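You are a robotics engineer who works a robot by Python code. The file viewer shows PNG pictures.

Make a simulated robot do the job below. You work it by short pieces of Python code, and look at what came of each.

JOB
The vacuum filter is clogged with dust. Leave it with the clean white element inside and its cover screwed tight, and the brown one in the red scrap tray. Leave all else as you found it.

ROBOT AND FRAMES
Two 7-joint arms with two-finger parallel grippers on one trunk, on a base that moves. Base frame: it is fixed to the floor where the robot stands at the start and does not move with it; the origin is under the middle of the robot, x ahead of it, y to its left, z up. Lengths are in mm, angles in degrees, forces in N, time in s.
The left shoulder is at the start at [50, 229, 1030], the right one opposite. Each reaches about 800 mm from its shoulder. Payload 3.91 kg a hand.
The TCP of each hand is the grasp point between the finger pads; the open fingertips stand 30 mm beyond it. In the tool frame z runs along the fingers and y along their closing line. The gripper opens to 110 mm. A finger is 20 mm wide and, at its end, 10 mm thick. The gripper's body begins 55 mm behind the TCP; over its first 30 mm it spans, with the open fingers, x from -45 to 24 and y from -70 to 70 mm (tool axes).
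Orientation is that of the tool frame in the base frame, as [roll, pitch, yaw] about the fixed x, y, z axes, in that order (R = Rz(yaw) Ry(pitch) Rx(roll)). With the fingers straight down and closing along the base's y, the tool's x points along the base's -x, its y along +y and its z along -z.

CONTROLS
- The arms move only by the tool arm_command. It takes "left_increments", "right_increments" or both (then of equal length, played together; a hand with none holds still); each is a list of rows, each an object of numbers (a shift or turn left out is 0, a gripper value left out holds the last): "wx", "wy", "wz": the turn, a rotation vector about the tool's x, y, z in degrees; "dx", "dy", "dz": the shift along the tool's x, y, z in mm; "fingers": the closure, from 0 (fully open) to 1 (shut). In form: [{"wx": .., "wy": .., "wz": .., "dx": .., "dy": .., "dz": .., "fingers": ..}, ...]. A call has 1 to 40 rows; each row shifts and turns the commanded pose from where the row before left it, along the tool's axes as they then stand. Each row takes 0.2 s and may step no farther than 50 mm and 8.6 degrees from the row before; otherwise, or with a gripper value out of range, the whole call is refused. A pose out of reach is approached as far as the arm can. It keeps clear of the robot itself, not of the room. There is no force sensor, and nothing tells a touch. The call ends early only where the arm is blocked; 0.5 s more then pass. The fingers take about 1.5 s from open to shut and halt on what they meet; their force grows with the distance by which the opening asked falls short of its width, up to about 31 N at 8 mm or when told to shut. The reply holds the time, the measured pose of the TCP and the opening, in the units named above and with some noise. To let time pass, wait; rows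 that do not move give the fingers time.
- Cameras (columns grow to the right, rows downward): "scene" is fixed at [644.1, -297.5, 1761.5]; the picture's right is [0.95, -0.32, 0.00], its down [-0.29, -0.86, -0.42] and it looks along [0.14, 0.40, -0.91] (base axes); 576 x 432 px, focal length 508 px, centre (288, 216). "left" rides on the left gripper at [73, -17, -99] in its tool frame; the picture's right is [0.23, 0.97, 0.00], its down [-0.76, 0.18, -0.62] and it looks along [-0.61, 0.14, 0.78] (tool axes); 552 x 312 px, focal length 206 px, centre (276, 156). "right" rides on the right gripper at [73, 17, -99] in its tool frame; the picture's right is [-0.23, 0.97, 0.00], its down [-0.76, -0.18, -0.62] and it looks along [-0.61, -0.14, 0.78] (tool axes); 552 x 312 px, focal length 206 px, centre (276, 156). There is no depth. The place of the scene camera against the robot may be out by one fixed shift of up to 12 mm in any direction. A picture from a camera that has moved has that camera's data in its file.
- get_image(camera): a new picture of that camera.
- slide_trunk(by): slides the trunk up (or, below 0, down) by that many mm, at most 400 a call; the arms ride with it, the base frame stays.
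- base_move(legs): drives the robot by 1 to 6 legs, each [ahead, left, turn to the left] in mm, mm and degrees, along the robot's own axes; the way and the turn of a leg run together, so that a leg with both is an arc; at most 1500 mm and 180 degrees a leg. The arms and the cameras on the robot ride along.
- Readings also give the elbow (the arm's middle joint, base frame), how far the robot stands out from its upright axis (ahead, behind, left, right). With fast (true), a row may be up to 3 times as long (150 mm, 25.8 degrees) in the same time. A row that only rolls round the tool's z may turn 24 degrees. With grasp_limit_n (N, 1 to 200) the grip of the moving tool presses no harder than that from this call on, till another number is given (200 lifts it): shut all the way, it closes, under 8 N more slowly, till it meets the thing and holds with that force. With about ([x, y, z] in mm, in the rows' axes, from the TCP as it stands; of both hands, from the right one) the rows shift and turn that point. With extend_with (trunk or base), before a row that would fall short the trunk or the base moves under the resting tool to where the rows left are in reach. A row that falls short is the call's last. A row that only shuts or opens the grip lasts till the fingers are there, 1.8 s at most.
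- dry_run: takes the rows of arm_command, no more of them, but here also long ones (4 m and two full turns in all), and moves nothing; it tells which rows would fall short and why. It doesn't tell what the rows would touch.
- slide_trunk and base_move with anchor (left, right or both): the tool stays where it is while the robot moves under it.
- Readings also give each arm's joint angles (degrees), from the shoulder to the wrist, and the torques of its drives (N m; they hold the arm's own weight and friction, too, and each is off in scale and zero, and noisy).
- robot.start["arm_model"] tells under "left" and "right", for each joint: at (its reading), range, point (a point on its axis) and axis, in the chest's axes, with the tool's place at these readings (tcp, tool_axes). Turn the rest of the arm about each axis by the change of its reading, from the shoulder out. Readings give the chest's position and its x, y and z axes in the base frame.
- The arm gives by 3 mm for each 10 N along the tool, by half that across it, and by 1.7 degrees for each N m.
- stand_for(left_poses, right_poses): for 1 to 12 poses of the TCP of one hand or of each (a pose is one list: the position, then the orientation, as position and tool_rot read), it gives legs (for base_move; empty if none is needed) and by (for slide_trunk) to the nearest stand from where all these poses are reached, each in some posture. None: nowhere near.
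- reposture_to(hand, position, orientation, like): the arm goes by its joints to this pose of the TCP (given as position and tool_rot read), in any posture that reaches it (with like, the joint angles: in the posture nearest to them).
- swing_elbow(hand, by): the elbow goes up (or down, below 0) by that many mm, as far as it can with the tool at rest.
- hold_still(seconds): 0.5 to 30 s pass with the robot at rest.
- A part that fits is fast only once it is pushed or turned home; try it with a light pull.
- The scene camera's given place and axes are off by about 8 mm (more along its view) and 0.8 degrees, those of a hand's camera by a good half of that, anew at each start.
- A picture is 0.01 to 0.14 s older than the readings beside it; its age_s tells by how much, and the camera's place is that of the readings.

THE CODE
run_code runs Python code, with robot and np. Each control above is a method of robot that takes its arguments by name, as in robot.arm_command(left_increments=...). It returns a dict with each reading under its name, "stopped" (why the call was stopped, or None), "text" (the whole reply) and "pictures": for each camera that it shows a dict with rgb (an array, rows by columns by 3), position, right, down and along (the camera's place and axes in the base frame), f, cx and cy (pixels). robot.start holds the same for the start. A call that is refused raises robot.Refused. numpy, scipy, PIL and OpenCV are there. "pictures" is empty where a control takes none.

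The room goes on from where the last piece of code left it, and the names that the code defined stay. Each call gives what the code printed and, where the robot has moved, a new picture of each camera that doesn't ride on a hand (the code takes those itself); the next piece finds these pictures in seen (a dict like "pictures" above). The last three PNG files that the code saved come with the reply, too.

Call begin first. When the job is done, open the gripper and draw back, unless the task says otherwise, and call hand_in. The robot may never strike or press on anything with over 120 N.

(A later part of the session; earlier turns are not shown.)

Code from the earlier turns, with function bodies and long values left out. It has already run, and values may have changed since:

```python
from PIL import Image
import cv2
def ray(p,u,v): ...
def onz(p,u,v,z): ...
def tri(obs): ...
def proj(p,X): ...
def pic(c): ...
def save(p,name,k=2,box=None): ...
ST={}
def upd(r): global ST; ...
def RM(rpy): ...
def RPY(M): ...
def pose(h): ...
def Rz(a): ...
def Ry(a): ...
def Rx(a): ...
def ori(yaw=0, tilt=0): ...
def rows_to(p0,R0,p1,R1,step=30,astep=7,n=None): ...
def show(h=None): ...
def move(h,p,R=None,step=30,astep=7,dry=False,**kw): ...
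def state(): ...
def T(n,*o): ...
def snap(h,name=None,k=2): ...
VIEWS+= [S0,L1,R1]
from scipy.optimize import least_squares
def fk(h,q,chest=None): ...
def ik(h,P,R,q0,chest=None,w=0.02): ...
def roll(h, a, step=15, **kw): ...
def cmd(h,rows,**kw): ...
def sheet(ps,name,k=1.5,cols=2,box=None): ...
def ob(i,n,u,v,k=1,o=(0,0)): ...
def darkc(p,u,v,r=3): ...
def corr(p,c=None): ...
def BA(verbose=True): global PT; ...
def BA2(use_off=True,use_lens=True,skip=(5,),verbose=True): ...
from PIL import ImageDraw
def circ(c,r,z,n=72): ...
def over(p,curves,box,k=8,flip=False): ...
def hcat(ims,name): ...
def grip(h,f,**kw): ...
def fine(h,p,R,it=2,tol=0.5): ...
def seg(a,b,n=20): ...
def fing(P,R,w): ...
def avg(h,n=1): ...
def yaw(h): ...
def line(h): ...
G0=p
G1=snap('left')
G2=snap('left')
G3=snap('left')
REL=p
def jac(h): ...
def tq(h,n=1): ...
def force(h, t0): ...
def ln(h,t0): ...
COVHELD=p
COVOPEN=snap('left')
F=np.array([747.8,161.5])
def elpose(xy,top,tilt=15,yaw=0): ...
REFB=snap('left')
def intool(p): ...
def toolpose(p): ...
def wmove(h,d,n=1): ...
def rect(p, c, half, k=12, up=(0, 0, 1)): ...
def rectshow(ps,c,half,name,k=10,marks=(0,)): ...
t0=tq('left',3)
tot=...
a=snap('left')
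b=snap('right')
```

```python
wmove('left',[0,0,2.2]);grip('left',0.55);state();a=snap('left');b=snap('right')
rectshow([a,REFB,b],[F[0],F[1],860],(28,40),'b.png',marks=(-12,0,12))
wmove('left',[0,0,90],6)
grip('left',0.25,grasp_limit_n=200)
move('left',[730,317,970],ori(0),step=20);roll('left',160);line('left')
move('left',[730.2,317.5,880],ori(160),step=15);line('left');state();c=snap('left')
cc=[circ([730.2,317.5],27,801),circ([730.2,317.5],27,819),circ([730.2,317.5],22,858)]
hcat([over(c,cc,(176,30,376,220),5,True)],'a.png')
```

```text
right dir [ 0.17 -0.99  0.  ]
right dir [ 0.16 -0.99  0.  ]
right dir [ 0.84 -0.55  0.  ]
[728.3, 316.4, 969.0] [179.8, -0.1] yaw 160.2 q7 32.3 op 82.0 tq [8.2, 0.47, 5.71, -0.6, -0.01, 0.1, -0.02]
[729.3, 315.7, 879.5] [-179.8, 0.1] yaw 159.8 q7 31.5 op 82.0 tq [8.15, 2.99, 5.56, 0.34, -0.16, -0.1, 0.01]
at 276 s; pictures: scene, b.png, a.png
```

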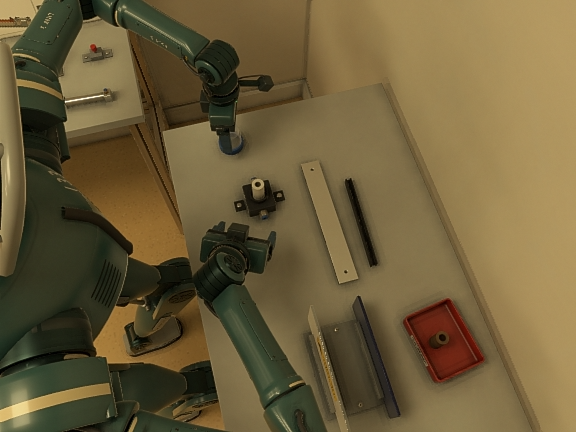

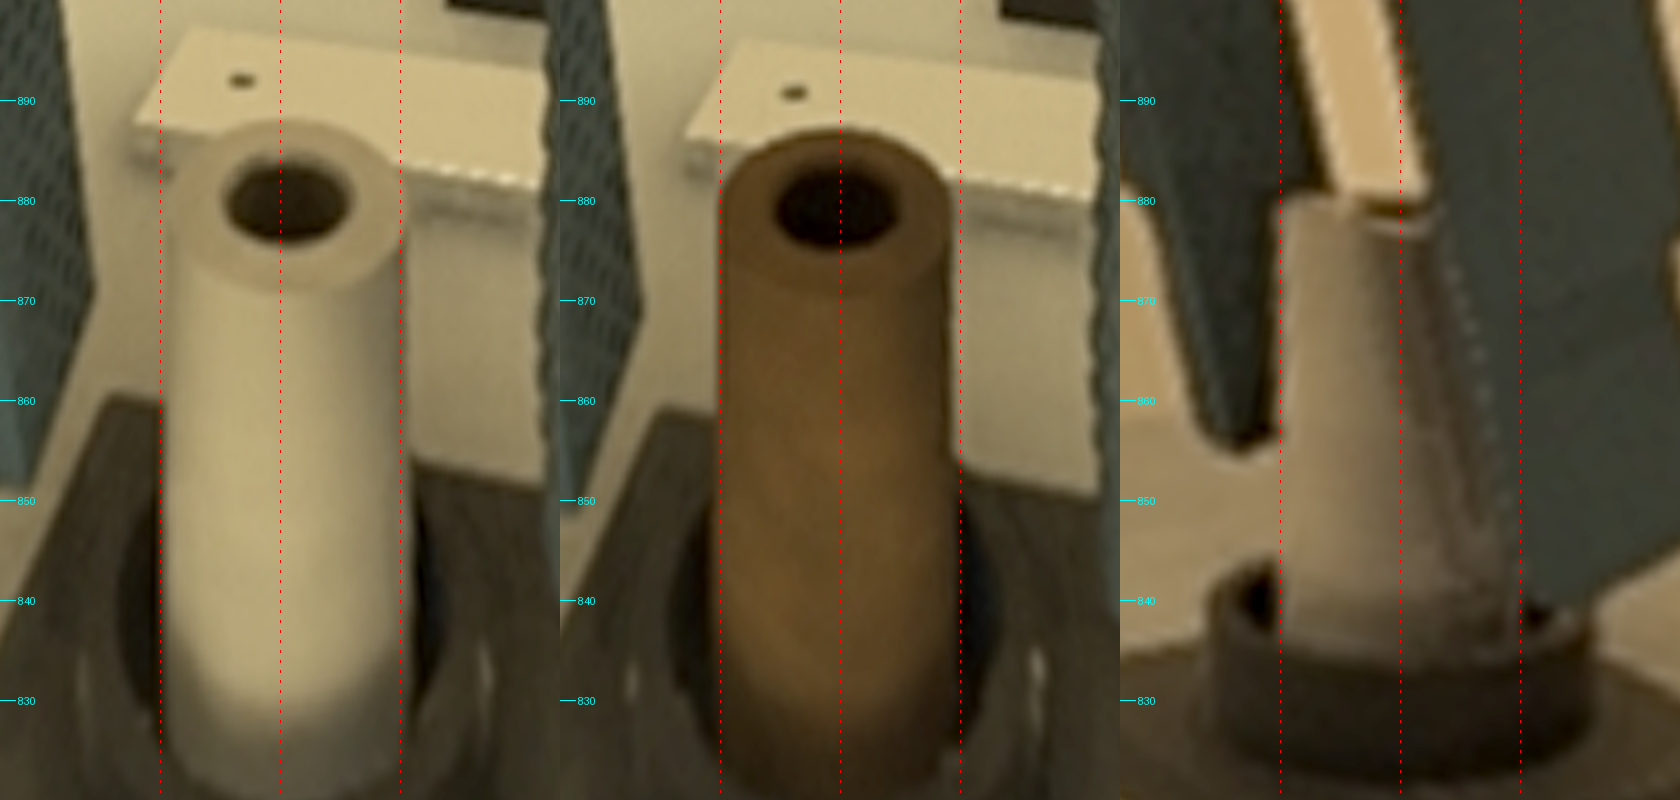

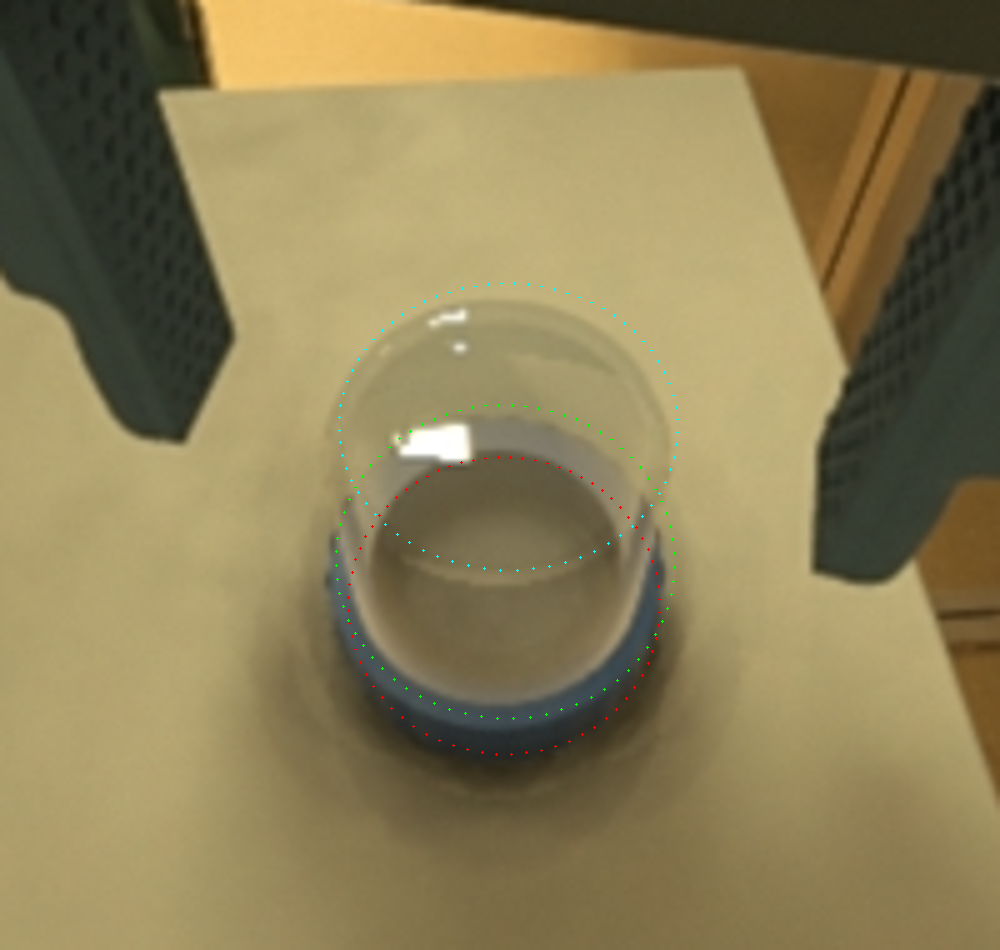

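```python
from scipy.ndimage import map_coordinates
def ringfit(p,c0=(0,0),z=16.5,r=23,free_r=False):
    # boundary between the blue ring and the clear bowl, near side, in the tool frame
    q=corr(intool(p));im=p['rgb'].astype(float);g=(im[...,2]-im[...,0])/(im.sum(2)+10)
    c=np.array(c0,float)
    for it in range(3):
        pts=[]
        for a in np.radians(np.arange(-75,50,3)-0+0) if p['cam']=='left' else []:
            rr=np.arange(r-3.5,r+3.5,.05);X=np.c_[c[0]+rr*np.cos(a),c[1]+rr*np.sin(a),np.full(len(rr),z)]
            uv=np.array([proj(q,x) for x in X])-.5;s=map_coordinates(g,[uv[:,1],uv[:,0]],order=3)
            d=np.gradient(s);j=np.argmax(d);pts.append(X[j,:2])
        pts=np.array(pts)
        o=least_squares(lambda x:np.linalg.norm(pts-x[:2],axis=1)-(x[2] if free_r else r),[c[0],c[1],r],loss='soft_l1',f_scale=.3)
        c=o.x[:2]
    return o.x.round(2),round(float(np.std(o.fun)),2)
move('left',[730.2,316.8,834.8],ori(160),step=10);line('left');state();c=snap('left')
for n,x in dict(G0=G0,G1=G1,G2=G2,G3=G3,REL=REL,HELD=COVHELD,OPEN=COVOPEN,now=c).items(): print(n,ringfit(x),ringfit(x,free_r=True))
hcat([over(COVOPEN,[],(176,60,376,220),4,True),over(c,[],(176,60,376,220),4,True)],'a.png')
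```

```text
[729.6, 317.3, 834.0] [-179.8, 0.1] yaw 159.8 q7 31.1 op 82.0 tq [8.14, 2.82, 5.41, 1.31, -0.09, -0.03, 0.02]
G0 (array([ 1.23,  0.3 , 23.  ]), 0.26) (array([-0.37,  0.66, 24.43]), 0.05)
G1 (array([ 1.7 ,  0.43, 23.  ]), 0.29) (array([1.000e-02, 8.200e-01, 2.452e+01]), 0.05)
G2 (array([ 1.23,  0.34, 23.  ]), 0.27) (array([-0.44,  0.75, 24.5 ]), 0.06)
G3 (array([ 1.31,  0.4 , 23.  ]), 0.27) (array([-0.4 ,  0.8 , 24.52]), 0.05)
REL (array([ 1.5 ,  0.32, 23.  ]), 0.3) (array([-0.28,  0.71, 24.6 ]), 0.07)
HELD (array([ 1.43,  0.36, 23.  ]), 0.28) (array([-0.28,  0.74, 24.53]), 0.06)
OPEN (array([ 1.36,  0.5 , 23.  ]), 0.24) (array([-0.03,  0.85, 24.24]), 0.05)
now (array([ 1.99,  0.94, 23.  ]), 0.2) (array([ 0.78,  1.24, 24.07]), 0.05)
at 278 s; pictures: scene, a.png
```

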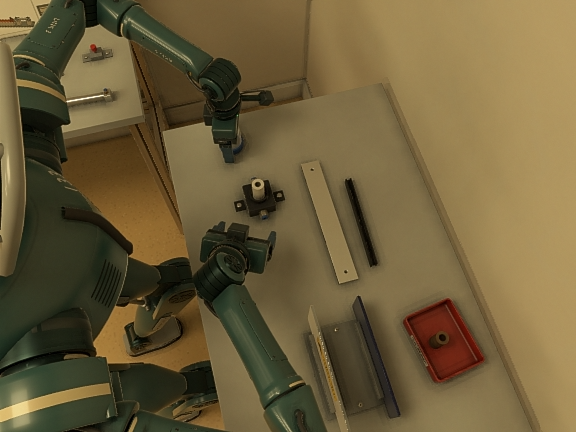

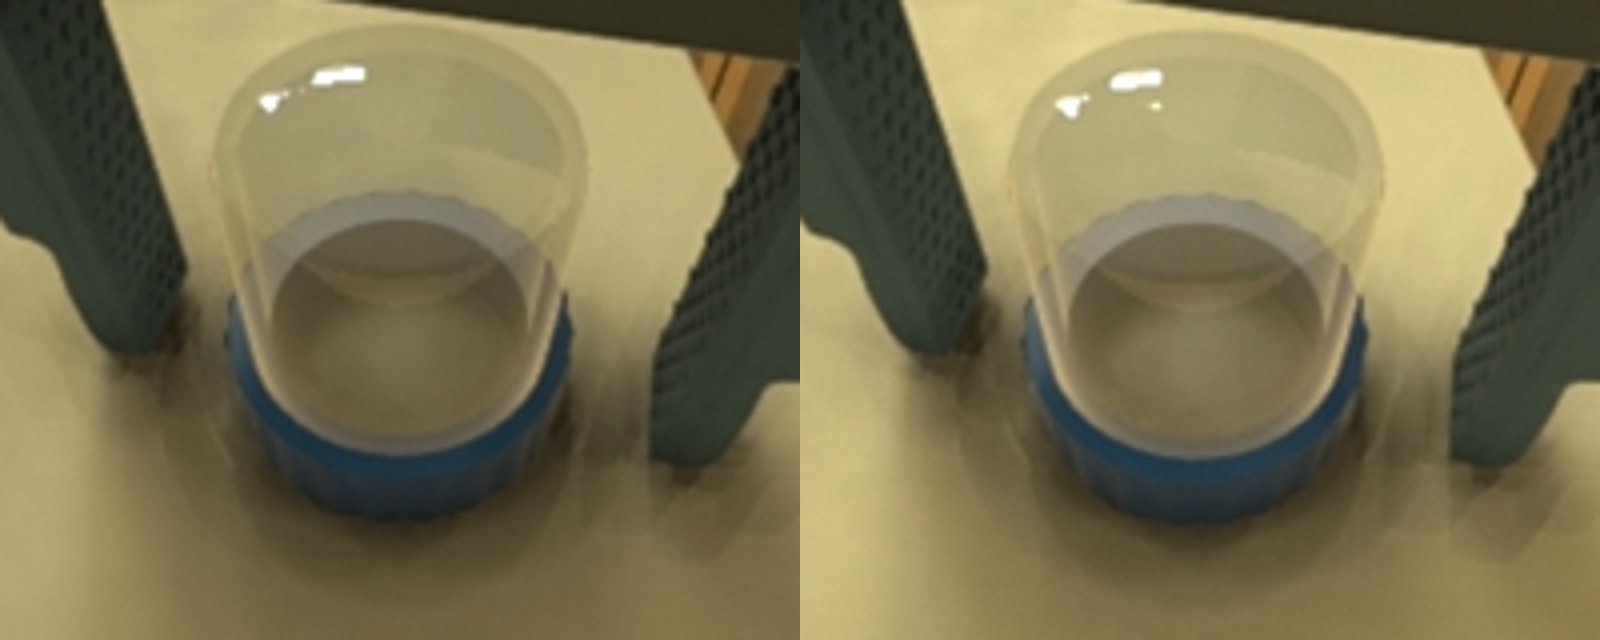

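```python
cmd('left',[dict(dx=0.25,dy=0.5,dz=0.6)]);state();c=snap('left');print(ringfit(c),ringfit(c,free_r=True))
grip('left',1.0);line('left');c=snap('left');print(ringfit(c),ringfit(c,free_r=True))
wmove('left',[0,0,20],4);wmove('left',[0,0,100],5);line('left');c=snap('left');print(ringfit(c),ringfit(c,free_r=True))
save(c,'a.png')
```

```text
(array([ 0.98,  0.97, 23.  ]), 0.2) (array([-0.1 ,  1.22, 23.96]), 0.05)
[729.7, 315.8, 834.4] [179.8, 0.1] yaw 160.3 q7 31.1 op 53.3 tq [8.02, 3.34, 5.3, 1.17, -0.06, 0.03, 0.03]
(array([ 1.04,  0.3 , 23.  ]), 0.24) (array([-0.38,  0.6 , 24.25]), 0.05)
[730.5, 316.7, 955.6] [179.8, 0.1] yaw 160.3 q7 31.9 op 53.3 tq [7.9, 1.9, 5.69, 0.46, -0.05, -0.13, 0.01]
(array([ 1.02,  0.28, 23.  ]), 0.26) (array([-0.5 ,  0.6 , 24.37]), 0.06)
at 283 s; pictures: scene, a.png
```

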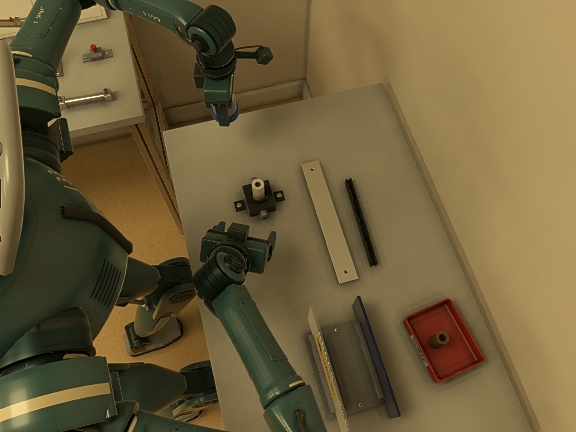

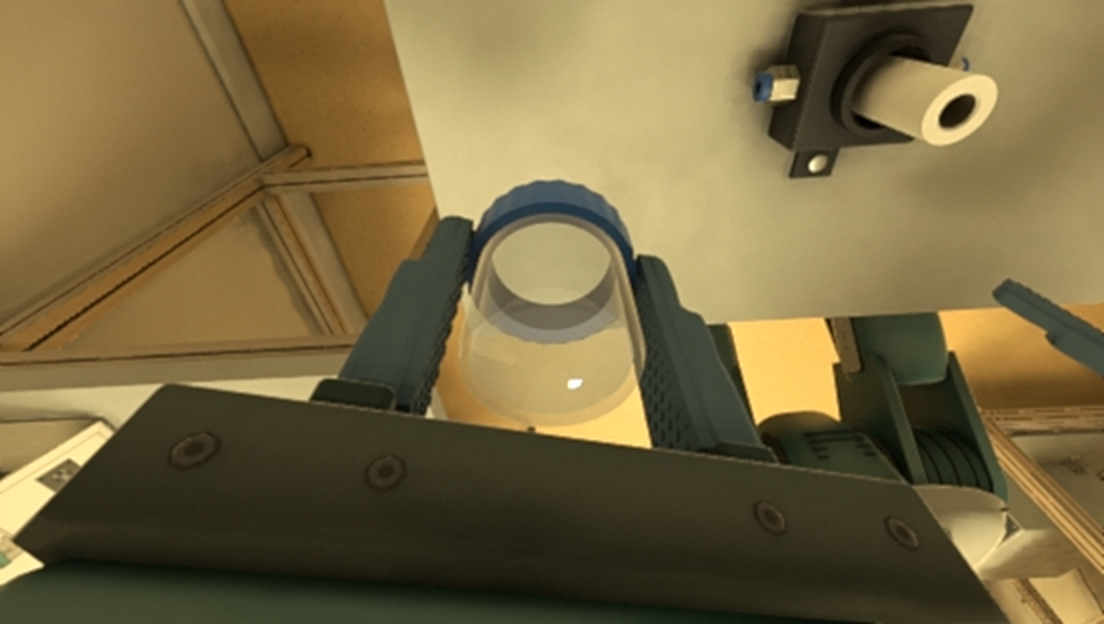

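```python
roll('left',100);line('left')
move('left',[F[0],F[1],945],ori(260),step=15);line('left');state()
a=snap('left');b=snap('right')
rectshow([b],[F[0],F[1],880],(45,60),'b.png',k=8,marks=(-27,-12,0,12,27))
```

```text
[730.6, 316.4, 955.1] [-179.8, 0.0] yaw -100.1 q7 131.8 op 53.3 tq [8.22, 1.24, 6.05, -0.25, 0.0, 0.0, 0.05]
[747.3, 161.0, 945.0] [179.7, -0.1] yaw -100.2 q7 154.0 op 53.3 tq [10.38, 1.09, 6.12, 0.42, -0.05, 0.0, 0.04]
right dir [ 0.84 -0.55  0.  ]
at 288 s; pictures: scene, b.png
```

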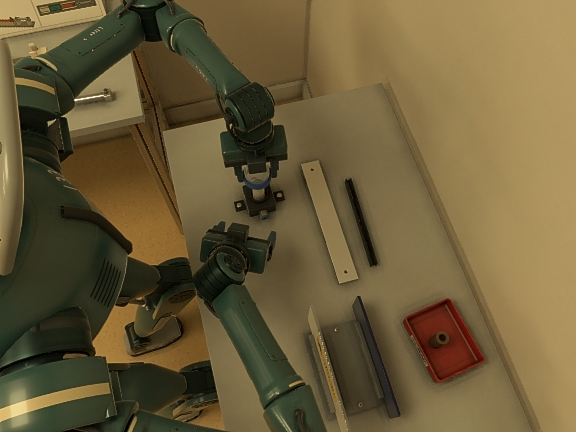

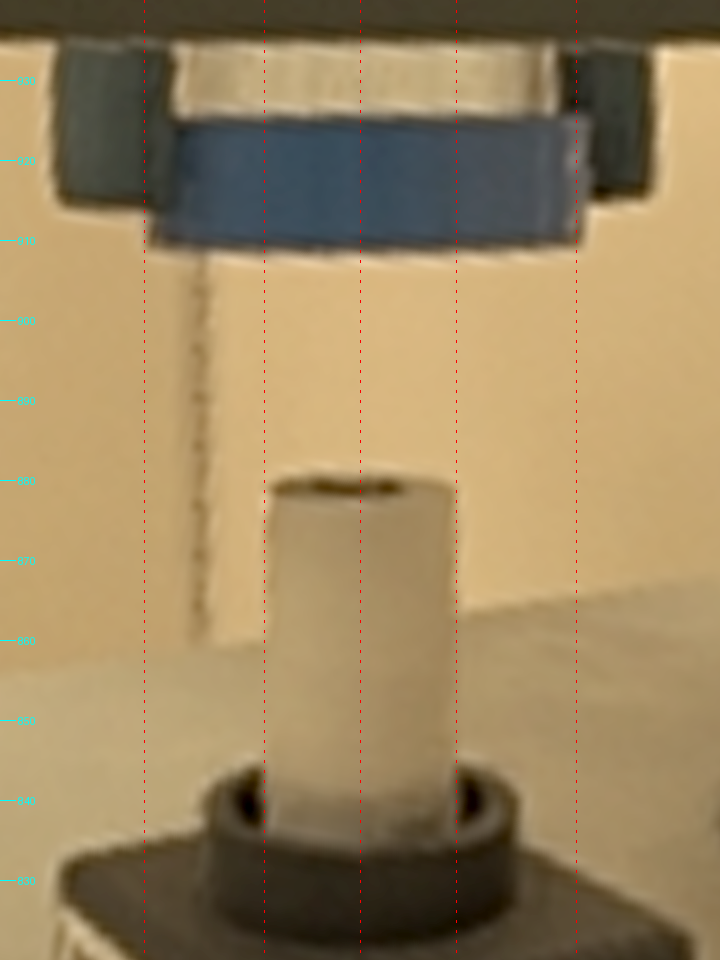

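```python
t0=tq('left')
wmove('left',[0,0,-28],4);ln('left',t0)
wmove('left',[0,0,-34],7);ln('left',t0);state()
a=snap('left');b=snap('right')
rectshow([a,b],[F[0],F[1],850],(40,40),'b.png',k=10,marks=(-27,-20,0,20,27))
print(toolpose(a)[0],RPY(toolpose(a)[1]))
```

```text
[748.7, 162.5, 917.9] [179.8, 0.0, 79.8] op 53.3 F [-0.2 -0.2 -0.9] t7 0.03
[747.9, 162.1, 884.0] [179.8, 0.0, 79.8] op 53.3 F [0.3 0.3 0.2] t7 0.06
right dir [-1.   -0.04  0.  ]
right dir [ 0.84 -0.55  0.  ]
[748.02340345 161.13527486 884.26256394] [ 1.79756001e+02 -5.25551496e-02  7.99532117e+01]
at 291 s; pictures: scene, b.png
```

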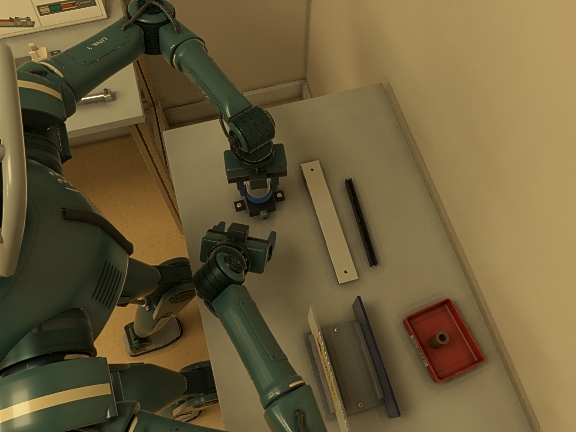

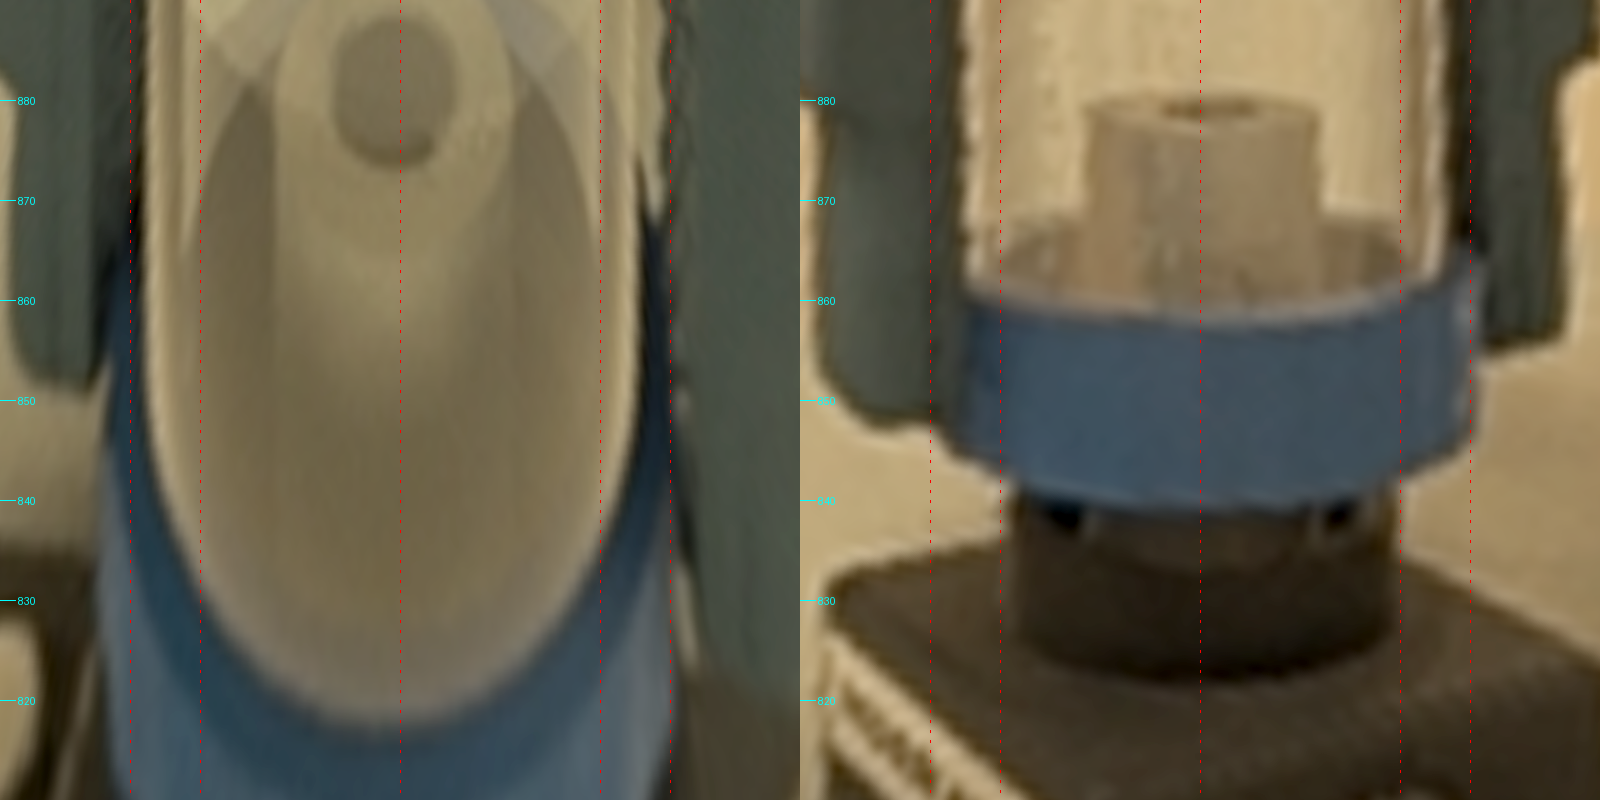

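```python
t0=tq('left',3);tot=0
for i in range(14):
    wmove('left',[0,0,-1.5]);tot+=1.5;print(tot,end=' ');ln('left',t0)
    if force('left',t0)[2]>5: break
a=snap('left');b=snap('right')
rectshow([a,b],[F[0],F[1],850],(40,40),'b.png',k=10,marks=(-27,-20,0,20,27))
print(ringfit(a,free_r=True))
```

```text
1.5 [747.7, 162.0, 882.5] [179.7, 0.0, 79.8] op 53.3 F [-0.6  0.5  1. ] t7 -0.02
3.0 [747.1, 162.1, 880.1] [179.7, 0.0, 79.8] op 53.3 F [-0.6  0.2  0.8] t7 0.03
4.5 [748.0, 161.3, 879.2] [179.7, 0.0, 79.8] op 53.3 F [-0.6  0.5  1.8] t7 0.05
6.0 [748.2, 162.3, 876.6] [179.7, 0.0, 79.8] op 53.3 F [-0.3  0.4  1.2] t7 0.0
7.5 [748.2, 161.7, 876.2] [179.7, 0.0, 79.8] op 53.3 F [-0.3  0.6  0.8] t7 0.0
9.0 [748.4, 161.3, 874.7] [179.7, 0.0, 79.8] op 53.3 F [-0.1  0.2  0.6] t7 0.03
10.5 [748.3, 161.3, 872.2] [179.7, 0.0, 79.8] op 53.3 F [-0.3  0.6  0.2] t7 0.03
12.0 [748.2, 162.1, 871.2] [179.7, 0.0, 79.8] op 53.3 F [-0.5  0.2  1.6] t7 0.01
13.5 [747.9, 163.1, 870.3] [179.8, 0.0, 79.8] op 53.2 F [-3.1  1.5  1.5] t7 0.02
15.0 [747.9, 163.1, 870.3] [179.8, -0.1, 79.8] op 53.2 F [-3.4  4.9  6.4] t7 -0.01
right dir [-1.   -0.04  0.  ]
right dir [ 0.84 -0.55  0.  ]
(array([-0.49,  0.62, 24.53]), 0.05)
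at 297 s; pictures: scene, b.png
```

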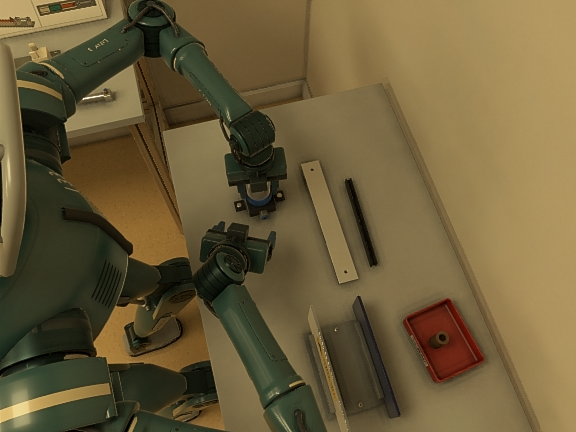

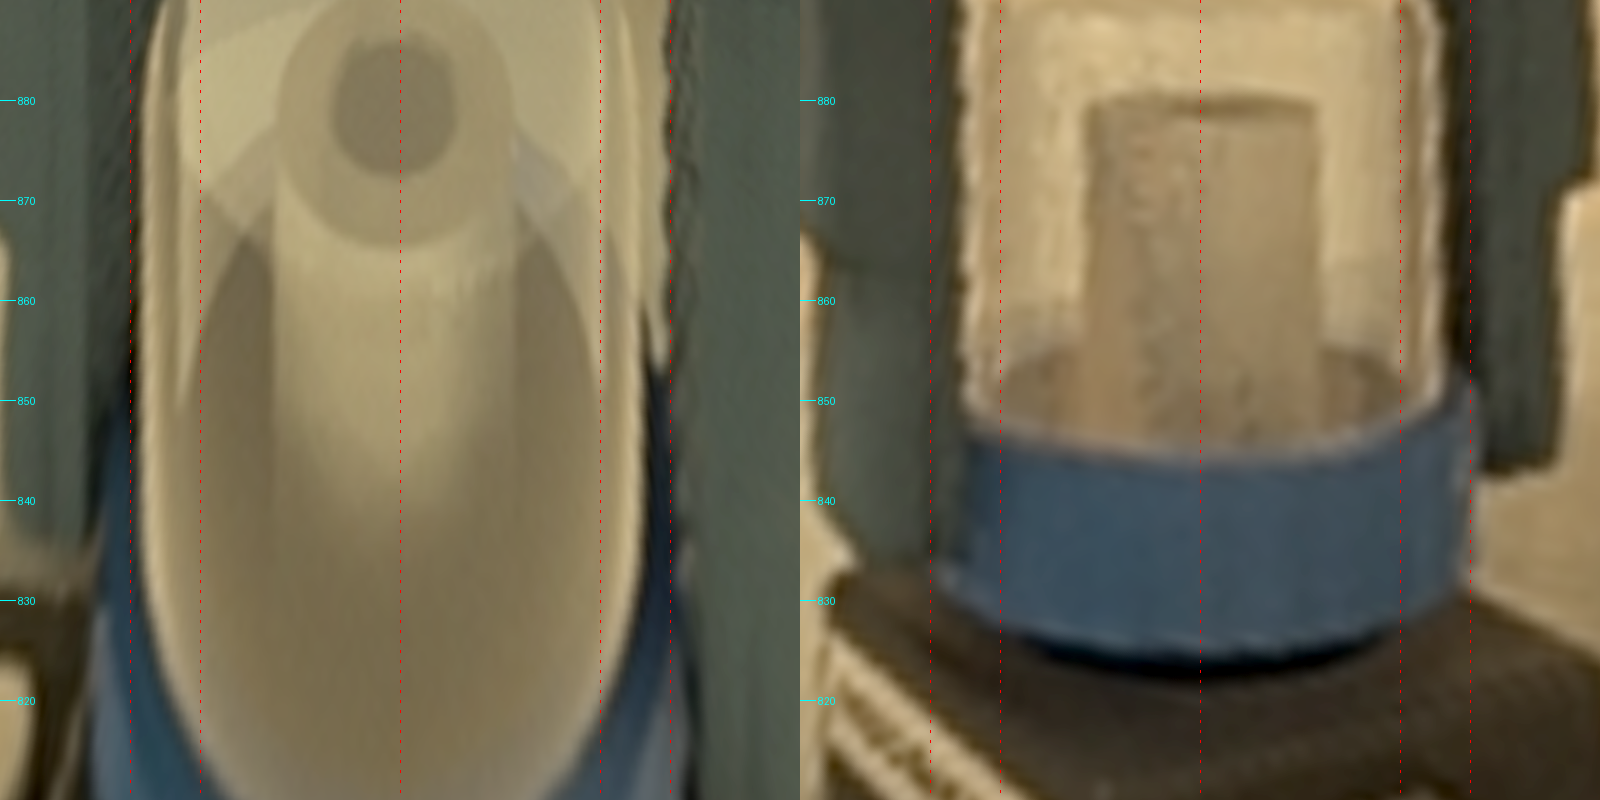

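```python
SIDE6=b
move('right',[690,-40,1010],ori(50,15),step=15,astep=4);show('right')
t0L=t0
for i in range(10):
    cmd('left',[dict(wz=10,dz=0.055)]*3);ln('left',t0L)
    if ST['left_joint torques'][6]<-0.25: break
a=snap('left');print(ringfit(a,free_r=True))
cv=[circ(F,27,830),circ(F,12,879.5)]
hcat([over(a,cv,(176,50,376,220),5,True)],'b.png')
```

```text
right [689.2, -42.6, 1011.8] [180.0, 15.2, -129.7] open 88.4 q [105.8, 39.5, -92.4, 130.4, -85.6, 76.5, -138.5] tq [10.29, -1.64, 6.06, -1.67, -0.06, -0.16, -0.2]
[748.2, 163.0, 870.2] [179.7, -0.1, 50.2] op 53.2 F [-0.6  3.7  7.1] t7 -0.03
[748.4, 162.7, 870.0] [179.8, -0.2, 20.5] op 53.2 F [-1.5  2.   8. ] t7 -0.03
[747.2, 161.3, 870.0] [179.9, -0.2, -9.8] op 53.2 F [-1.1  1.8  6.6] t7 -0.03
[747.1, 161.0, 869.8] [179.8, -0.2, -39.4] op 53.2 F [-1.5  2.1  6.4] t7 -0.05
[746.9, 160.8, 869.7] [179.8, -0.2, -69.7] op 53.2 F [-1.4  1.5  6.7] t7 -0.05
[748.4, 161.2, 869.5] [179.8, -0.1, -99.5] op 53.2 F [-4.3  2.9  6.9] t7 0.0
[748.1, 161.2, 869.3] [179.9, 0.1, -129.7] op 53.2 F [-3.6  2.5  8. ] t7 -0.02
[746.9, 161.4, 870.0] [179.8, 0.0, -159.7] op 53.2 F [-4.6  4.1  9.1] t7 -0.04
[746.9, 161.8, 869.8] [179.9, 0.0, 170.2] op 53.2 F [-4.   3.8  8.9] t7 -0.02
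[746.4, 162.0, 870.0] [179.9, 0.0, 140.3] op 53.2 F [-3.6  3.9  9.8] t7 -0.04
(array([-0.4 ,  0.58, 24.24]), 0.06)
at 309 s; pictures: scene, b.png
```

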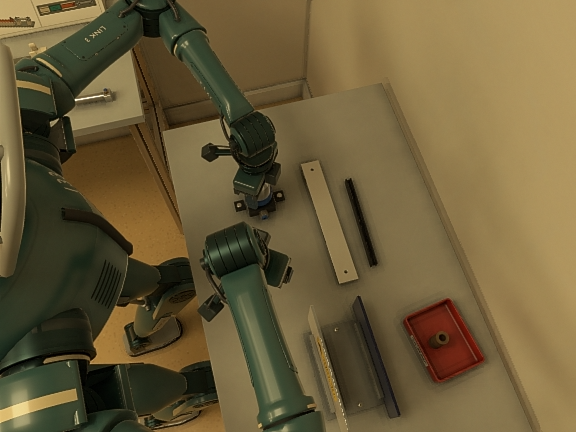

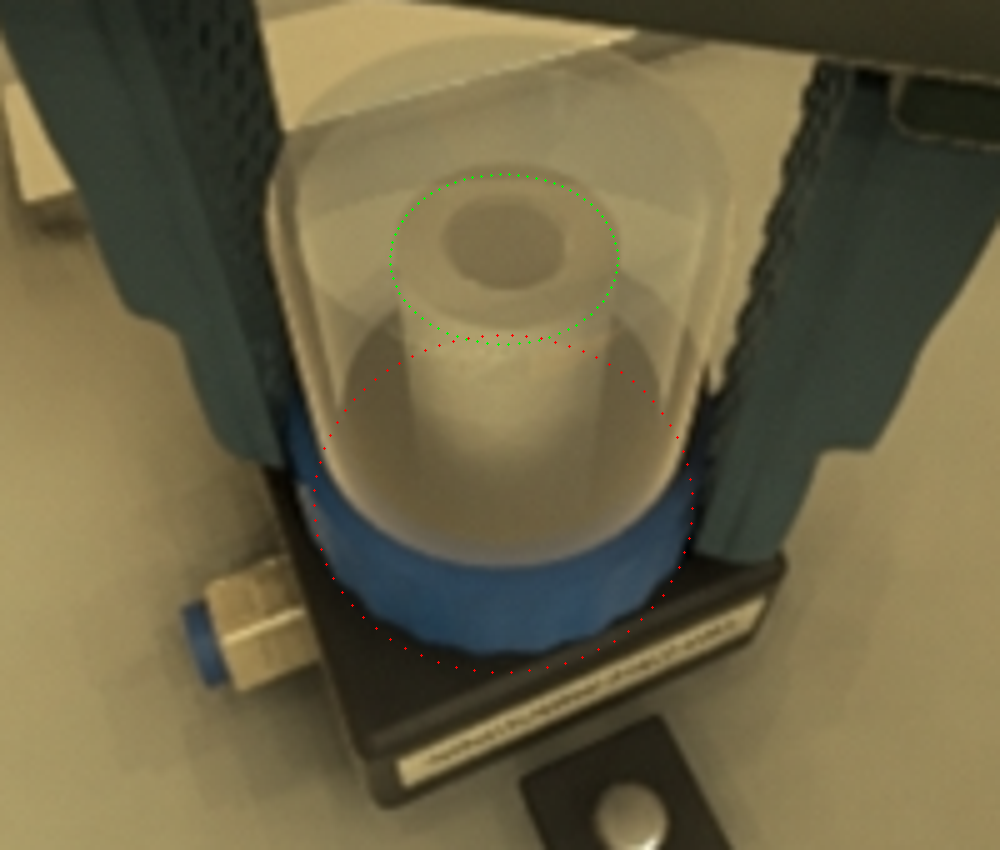

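```python
for i in range(3):
    cmd('left',[dict(dz=-1.7)]);ln('left',t0L)
cmd('left',[dict(dz=2.0)]);ln('left',t0L)
```

```text
[746.4, 162.0, 870.0] [179.9, 0.0, 140.2] op 53.2 F [-2.5  2.3  3.5] t7 0.08
[746.4, 162.0, 870.0] [179.9, 0.0, 140.2] op 53.2 F [-1.9  1.3 -0.6] t7 0.07
[746.4, 162.0, 870.0] [179.9, -0.1, 140.2] op 53.2 F [-1.3  2.9 -4.7] t7 0.07
[746.4, 162.0, 870.0] [179.9, -0.1, 140.2] op 53.2 F [-3.1  1.8  1.4] t7 -0.02
at 310 s; pictures: scene
```

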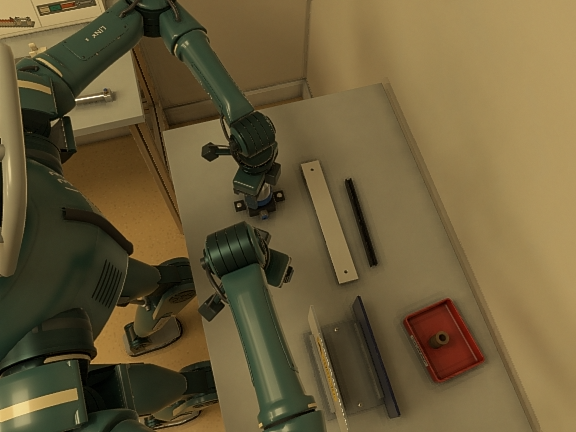

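```python
def regrip():
    grip('left',0.3);roll('left',300,step=20);state()
    c=snap('left');r=ringfit(c)[0];print('ring',r,ringfit(c,free_r=True)[0]);line('left')
    d=np.clip(r[:2]-[1.2,0.3],-2,2)
    if np.abs(d).max()>0.4:
        cmd('left',[dict(dx=float(d[0]),dy=float(d[1]))]);state();c=snap('left');print('ring',ringfit(c)[0])
    t=tq('left',2);grip('left',1.0);ln('left',t);return t
TOT=300
for k in range(2):
    t0L=regrip()
    stop=False
    for i in range(10):
        cmd('left',[dict(wz=10,dz=0.055)]*3);TOT+=30;print(TOT,end=' ');ln('left',t0L)
        if ST['left_joint torques'][6]<-0.2: stop=True;break
    if stop:break
a=snap('left');hcat([over(a,cv,(176,50,376,220),5,True)],'b.png')
```

```text
ring [ 1.91 -0.06 23.  ] [ 0.2   0.34 24.53]
[746.8, 160.3, 868.6] [179.8, 0.0] yaw -99.8 q7 153.0 op 77.1 tq [10.8, 0.86, 5.68, 1.11, -0.03, 0.0, -0.06]
ring [ 1.97 -0.13 23.  ]
[747.9, 161.8, 868.3] [179.9, 0.0, 80.2] op 53.1 F [-0.1 -0.4  0.1] t7 -0.01
330 [748.1, 161.7, 868.1] [179.9, 0.0, 50.3] op 53.1 F [-0.5  0.4 -0.3] t7 -0.04
360 [748.2, 161.6, 867.9] [179.9, 0.0, 20.0] op 53.1 F [-0.5 -0.1 -0.5] t7 -0.03
390 [748.8, 161.6, 867.3] [179.9, 0.0, -10.1] op 53.1 F [-1.6 -1.5  2.1] t7 -0.05
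420 [748.8, 161.4, 867.2] [179.9, 0.0, -39.9] op 53.1 F [-0.7 -0.  -0.7] t7 -0.03
450 [748.7, 161.3, 867.0] [179.9, 0.0, -70.1] op 53.1 F [-1.9 -2.   1.7] t7 -0.04
480 [748.5, 161.3, 866.8] [179.9, -0.1, -99.9] op 53.1 F [-1.6 -2.2  1.3] t7 -0.03
510 [747.0, 161.2, 866.4] [179.9, -0.1, -130.3] op 53.1 F [-1.5 -1.9  1.9] t7 -0.01
540 [746.9, 161.4, 866.2] [180.0, 0.0, -160.0] op 53.1 F [-2.1 -2.1  1.7] t7 -0.04
570 [746.9, 161.5, 866.0] [-180.0, -0.1, 169.8] op 53.1 F [-1.7 -1.8  2.5] t7 -0.05
600 [746.9, 161.7, 865.9] [179.9, 0.1, 140.4] op 53.1 F [-0.9 -0.5  3.2] t7 -0.05
ring [ 0.32  0.03 23.  ] [-1.55  0.46 24.68]
[747.8, 162.1, 866.7] [179.8, -0.1] yaw -99.9 q7 152.5 op 76.9 tq [11.18, 0.27, 5.86, 1.32, -0.03, 0.04, -0.01]
ring [ 1.38  0.18 23.  ]
[748.1, 161.8, 866.3] [179.7, -0.1, 80.2] op 53.3 F [ 0.5 -0.  -0.2] t7 0.06
630 [748.0, 161.8, 866.1] [179.7, -0.2, 50.0] op 53.3 F [0.1 0.1 2.5] t7 -0.02
660 [747.9, 162.0, 866.0] [179.8, 0.0, 20.1] op 53.3 F [-0.5  0.6  1.8] t7 0.0
690 [747.7, 161.4, 865.9] [179.8, -0.1, -10.0] op 53.3 F [-2.3  1.7  3.4] t7 -0.05
720 [747.8, 161.5, 865.7] [179.8, 0.0, -39.9] op 53.3 F [-2.   1.5  2.7] t7 -0.02
750 [747.9, 161.5, 865.5] [179.9, -0.3, -70.0] op 53.3 F [-1.5  1.5  2.4] t7 0.0
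780 [748.0, 161.5, 865.4] [179.8, -0.2, -100.0] op 53.3 F [-2.6  1.3  3.5] t7 0.02
810 [747.0, 161.6, 864.6] [179.8, -0.1, -129.9] op 53.3 F [-0.   2.5  3.3] t7 -0.01
840 [747.0, 161.5, 864.4] [179.9, 0.1, -160.0] op 53.3 F [-0.2  0.4  4.1] t7 -0.03
870 [747.0, 161.4, 864.3] [179.8, 0.2, 170.2] op 53.3 F [-0.9  1.4  4.5] t7 0.03
900 [746.9, 161.3, 864.1] [179.9, 0.0, 140.0] op 53.3 F [-0.9  1.   5.2] t7 -0.02
at 344 s; pictures: scene, b.png
```

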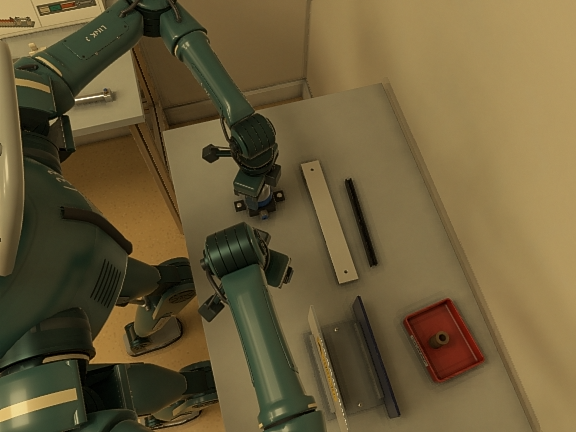

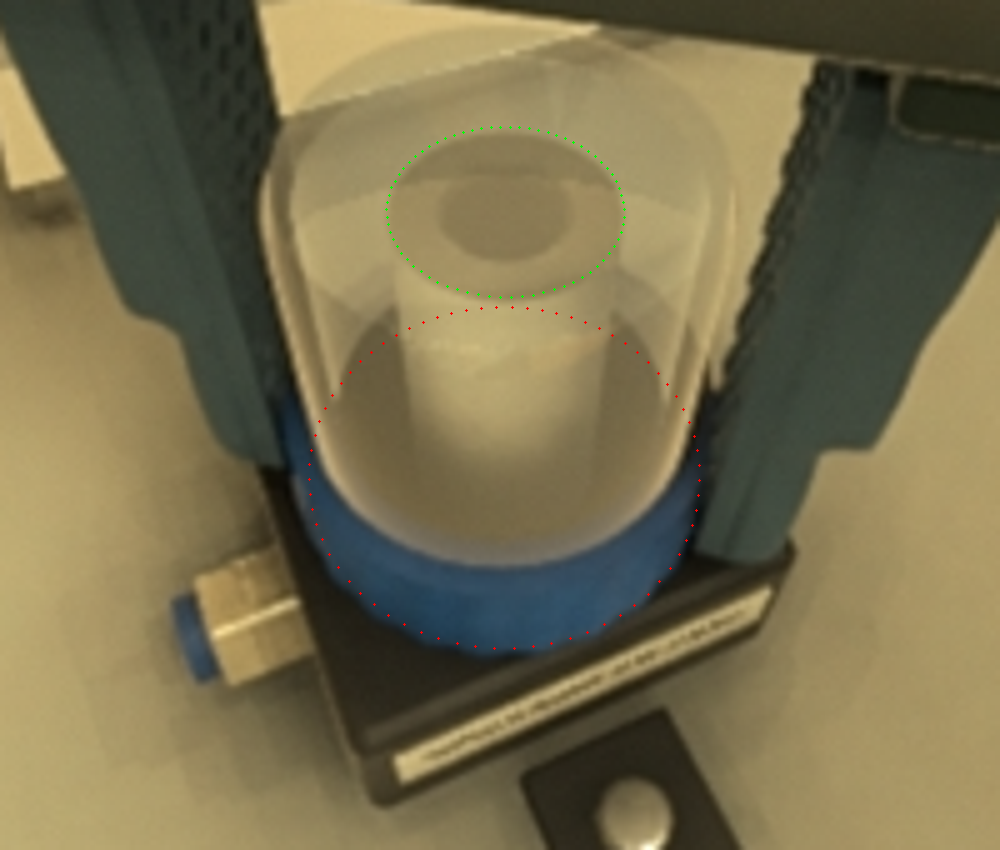

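```python
cmd('left',[dict(dz=-1.0)])
t0L=regrip();y0=yaw('left');q0=ST['left_joint angles'][6];done=0
def lg():
    act=(y0-yaw('left'))%360
    print(TOT,'cmd',done,'act %.1f'%act,end=' ');ln('left',t0L)
for i in range(4):
    cmd('left',[dict(wz=10,dz=0.055)]*3);TOT+=30;done+=30;lg()
    if ST['left_joint torques'][6]<-0.15: break
for i in range(24):
    if ST['left_joint torques'][6]<-0.33: break
    cmd('left',[dict(wz=5,dz=0.028)]);TOT+=5;done+=5;lg()
a=snap('left');hcat([over(a,cv,(176,50,376,220),5,True)],'b.png')
```

```text
ring [ 1.62  0.63 23.  ] [-0.45  1.09 24.85]
[747.3, 161.1, 863.6] [179.7, 0.0] yaw -99.8 q7 151.9 op 77.0 tq [11.12, 1.25, 5.72, 1.63, 0.02, -0.05, 0.0]
ring [ 1.51  0.51 23.  ]
[747.4, 161.1, 863.6] [179.7, 0.0, 80.2] op 53.0 F [ 0.3 -0.2  0.2] t7 0.03
930 cmd 30 act 30.3 [746.8, 161.1, 864.0] [179.9, 0.0, 49.9] op 53.0 F [-0.6  0.6 -0.1] t7 0.02
960 cmd 60 act 60.0 [746.7, 161.5, 863.8] [179.8, 0.0, 20.2] op 53.0 F [-2.5  1.5 -0.1] t7 -0.03
990 cmd 90 act 90.3 [747.3, 161.8, 863.0] [179.8, -0.1, -10.1] op 53.0 F [-2.8  1.6 -0.1] t7 -0.02
1020 cmd 120 act 120.1 [747.5, 162.1, 862.8] [179.8, 0.0, -39.9] op 53.0 F [-2.3  3.7 -0.2] t7 -0.01
1025 cmd 125 act 125.0 [747.5, 162.2, 862.8] [179.8, 0.0, -44.8] op 53.0 F [-3.2  2.1  0.1] t7 -0.03
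1030 cmd 130 act 129.8 [747.6, 162.2, 862.8] [179.8, 0.0, -49.6] op 53.0 F [-2.9  3.9  1. ] t7 -0.07
1035 cmd 135 act 134.9 [747.6, 162.2, 862.8] [179.8, -0.1, -54.7] op 53.0 F [-4.1  2.4  3.2] t7 -0.06
1040 cmd 140 act 139.7 [747.7, 162.2, 862.7] [179.8, 0.1, -59.5] op 53.0 F [-3.4  4.   1.1] t7 -0.01
1045 cmd 145 act 144.8 [747.8, 162.3, 862.7] [179.8, 0.0, -64.6] op 53.0 F [-3.5  2.1  1.1] t7 -0.06
1050 cmd 150 act 149.9 [747.8, 162.3, 862.7] [179.7, 0.0, -69.7] op 53.0 F [-3.2  3.9  0.8] t7 -0.02
1055 cmd 155 act 154.7 [747.6, 162.2, 863.6] [179.8, 0.0, -74.5] op 53.0 F [-2.7  4.1  1.5] t7 -0.08
1060 cmd 160 act 159.9 [747.6, 162.2, 863.5] [179.8, -0.1, -79.7] op 53.0 F [-1.2  3.6 -0.1] t7 -0.09
1065 cmd 165 act 164.9 [747.7, 162.2, 863.5] [179.8, 0.0, -84.7] op 53.0 F [-2.5  4.7  0. ] t7 -0.17
1070 cmd 170 act 169.6 [747.7, 162.2, 863.5] [179.8, -0.1, -89.4] op 53.0 F [-0.9  3.9  0.3] t7 -0.25
1075 cmd 175 act 174.3 [747.8, 162.2, 863.4] [179.8, 0.0, -94.1] op 53.0 F [0.2 3.7 0.6] t7 -0.26
1080 cmd 180 act 179.7 [747.9, 162.2, 863.4] [179.8, -0.1, -99.5] op 53.0 F [0.  3.4 0.8] t7 -0.29
1085 cmd 185 act 184.5 [747.1, 162.2, 862.7] [-179.9, -0.2, -104.3] op 52.5 F [-1.2  0.4  1. ] t7 -0.32
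1090 cmd 190 act 188.5 [747.2, 162.7, 862.7] [-179.9, -0.3, -108.3] op 52.2 F [-1.4 -1.5 -0.2] t7 -0.95
at 362 s; pictures: scene, b.png
```

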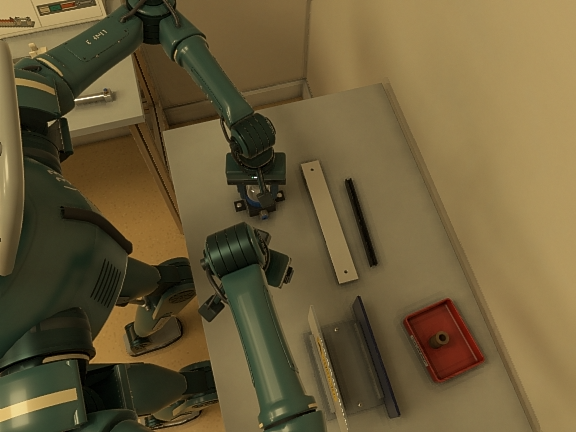

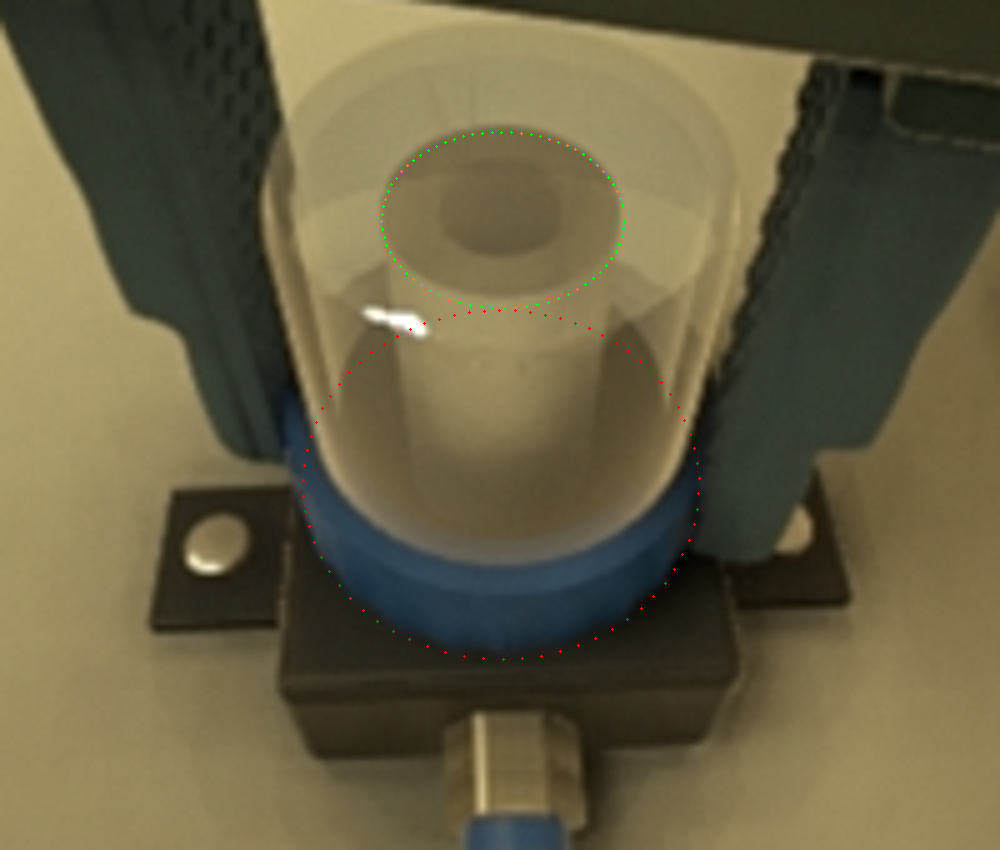

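```python
grip('left',0.2);line('left')
wmove('left',[0,0,120],8);line('left')
roll('left',-70)
move('left',[690,170,960],ori(0,20),step=15);move('left',[680,170,900],ori(0,35),step=12,astep=4);show('left');state()
a=snap('left')
rectshow([VIEWS[12],a],[F[0],F[1],855],(42,50),'b.png',k=9,marks=(-27,0,27))
save(a,'a.png')
```

```text
[747.1, 162.6, 862.7] [-179.9, 0.3] yaw 70.4 q7 -35.8 op 88.4 tq [11.25, -0.31, 5.88, 0.84, 0.0, -0.04, -0.02]
[746.9, 162.1, 980.5] [-179.9, 0.3] yaw 70.4 q7 -35.3 op 88.4 tq [10.95, -0.24, 5.98, -0.8, -0.02, 0.0, 0.01]
NOTE ['left hand out of reach, approached as far as the arm can: row 3 (row 3: joint 4 at its end (1 is at the shoulder); short by 9.0 mm and 2.0 degrees)']
left [687.4, 168.8, 938.8] [-179.9, 25.3, 179.9] open 88.4 q [83.9, 46.1, -91.2, 143.9, -122.1, 93.3, -83.1] tq [8.25, 1.05, 4.67, 0.74, -0.42, -0.05, 0.08]
right dir [ 0.03 -1.    0.  ]
right dir [ 0.05 -1.    0.  ]
at 369 s; pictures: scene, b.png, a.png
```

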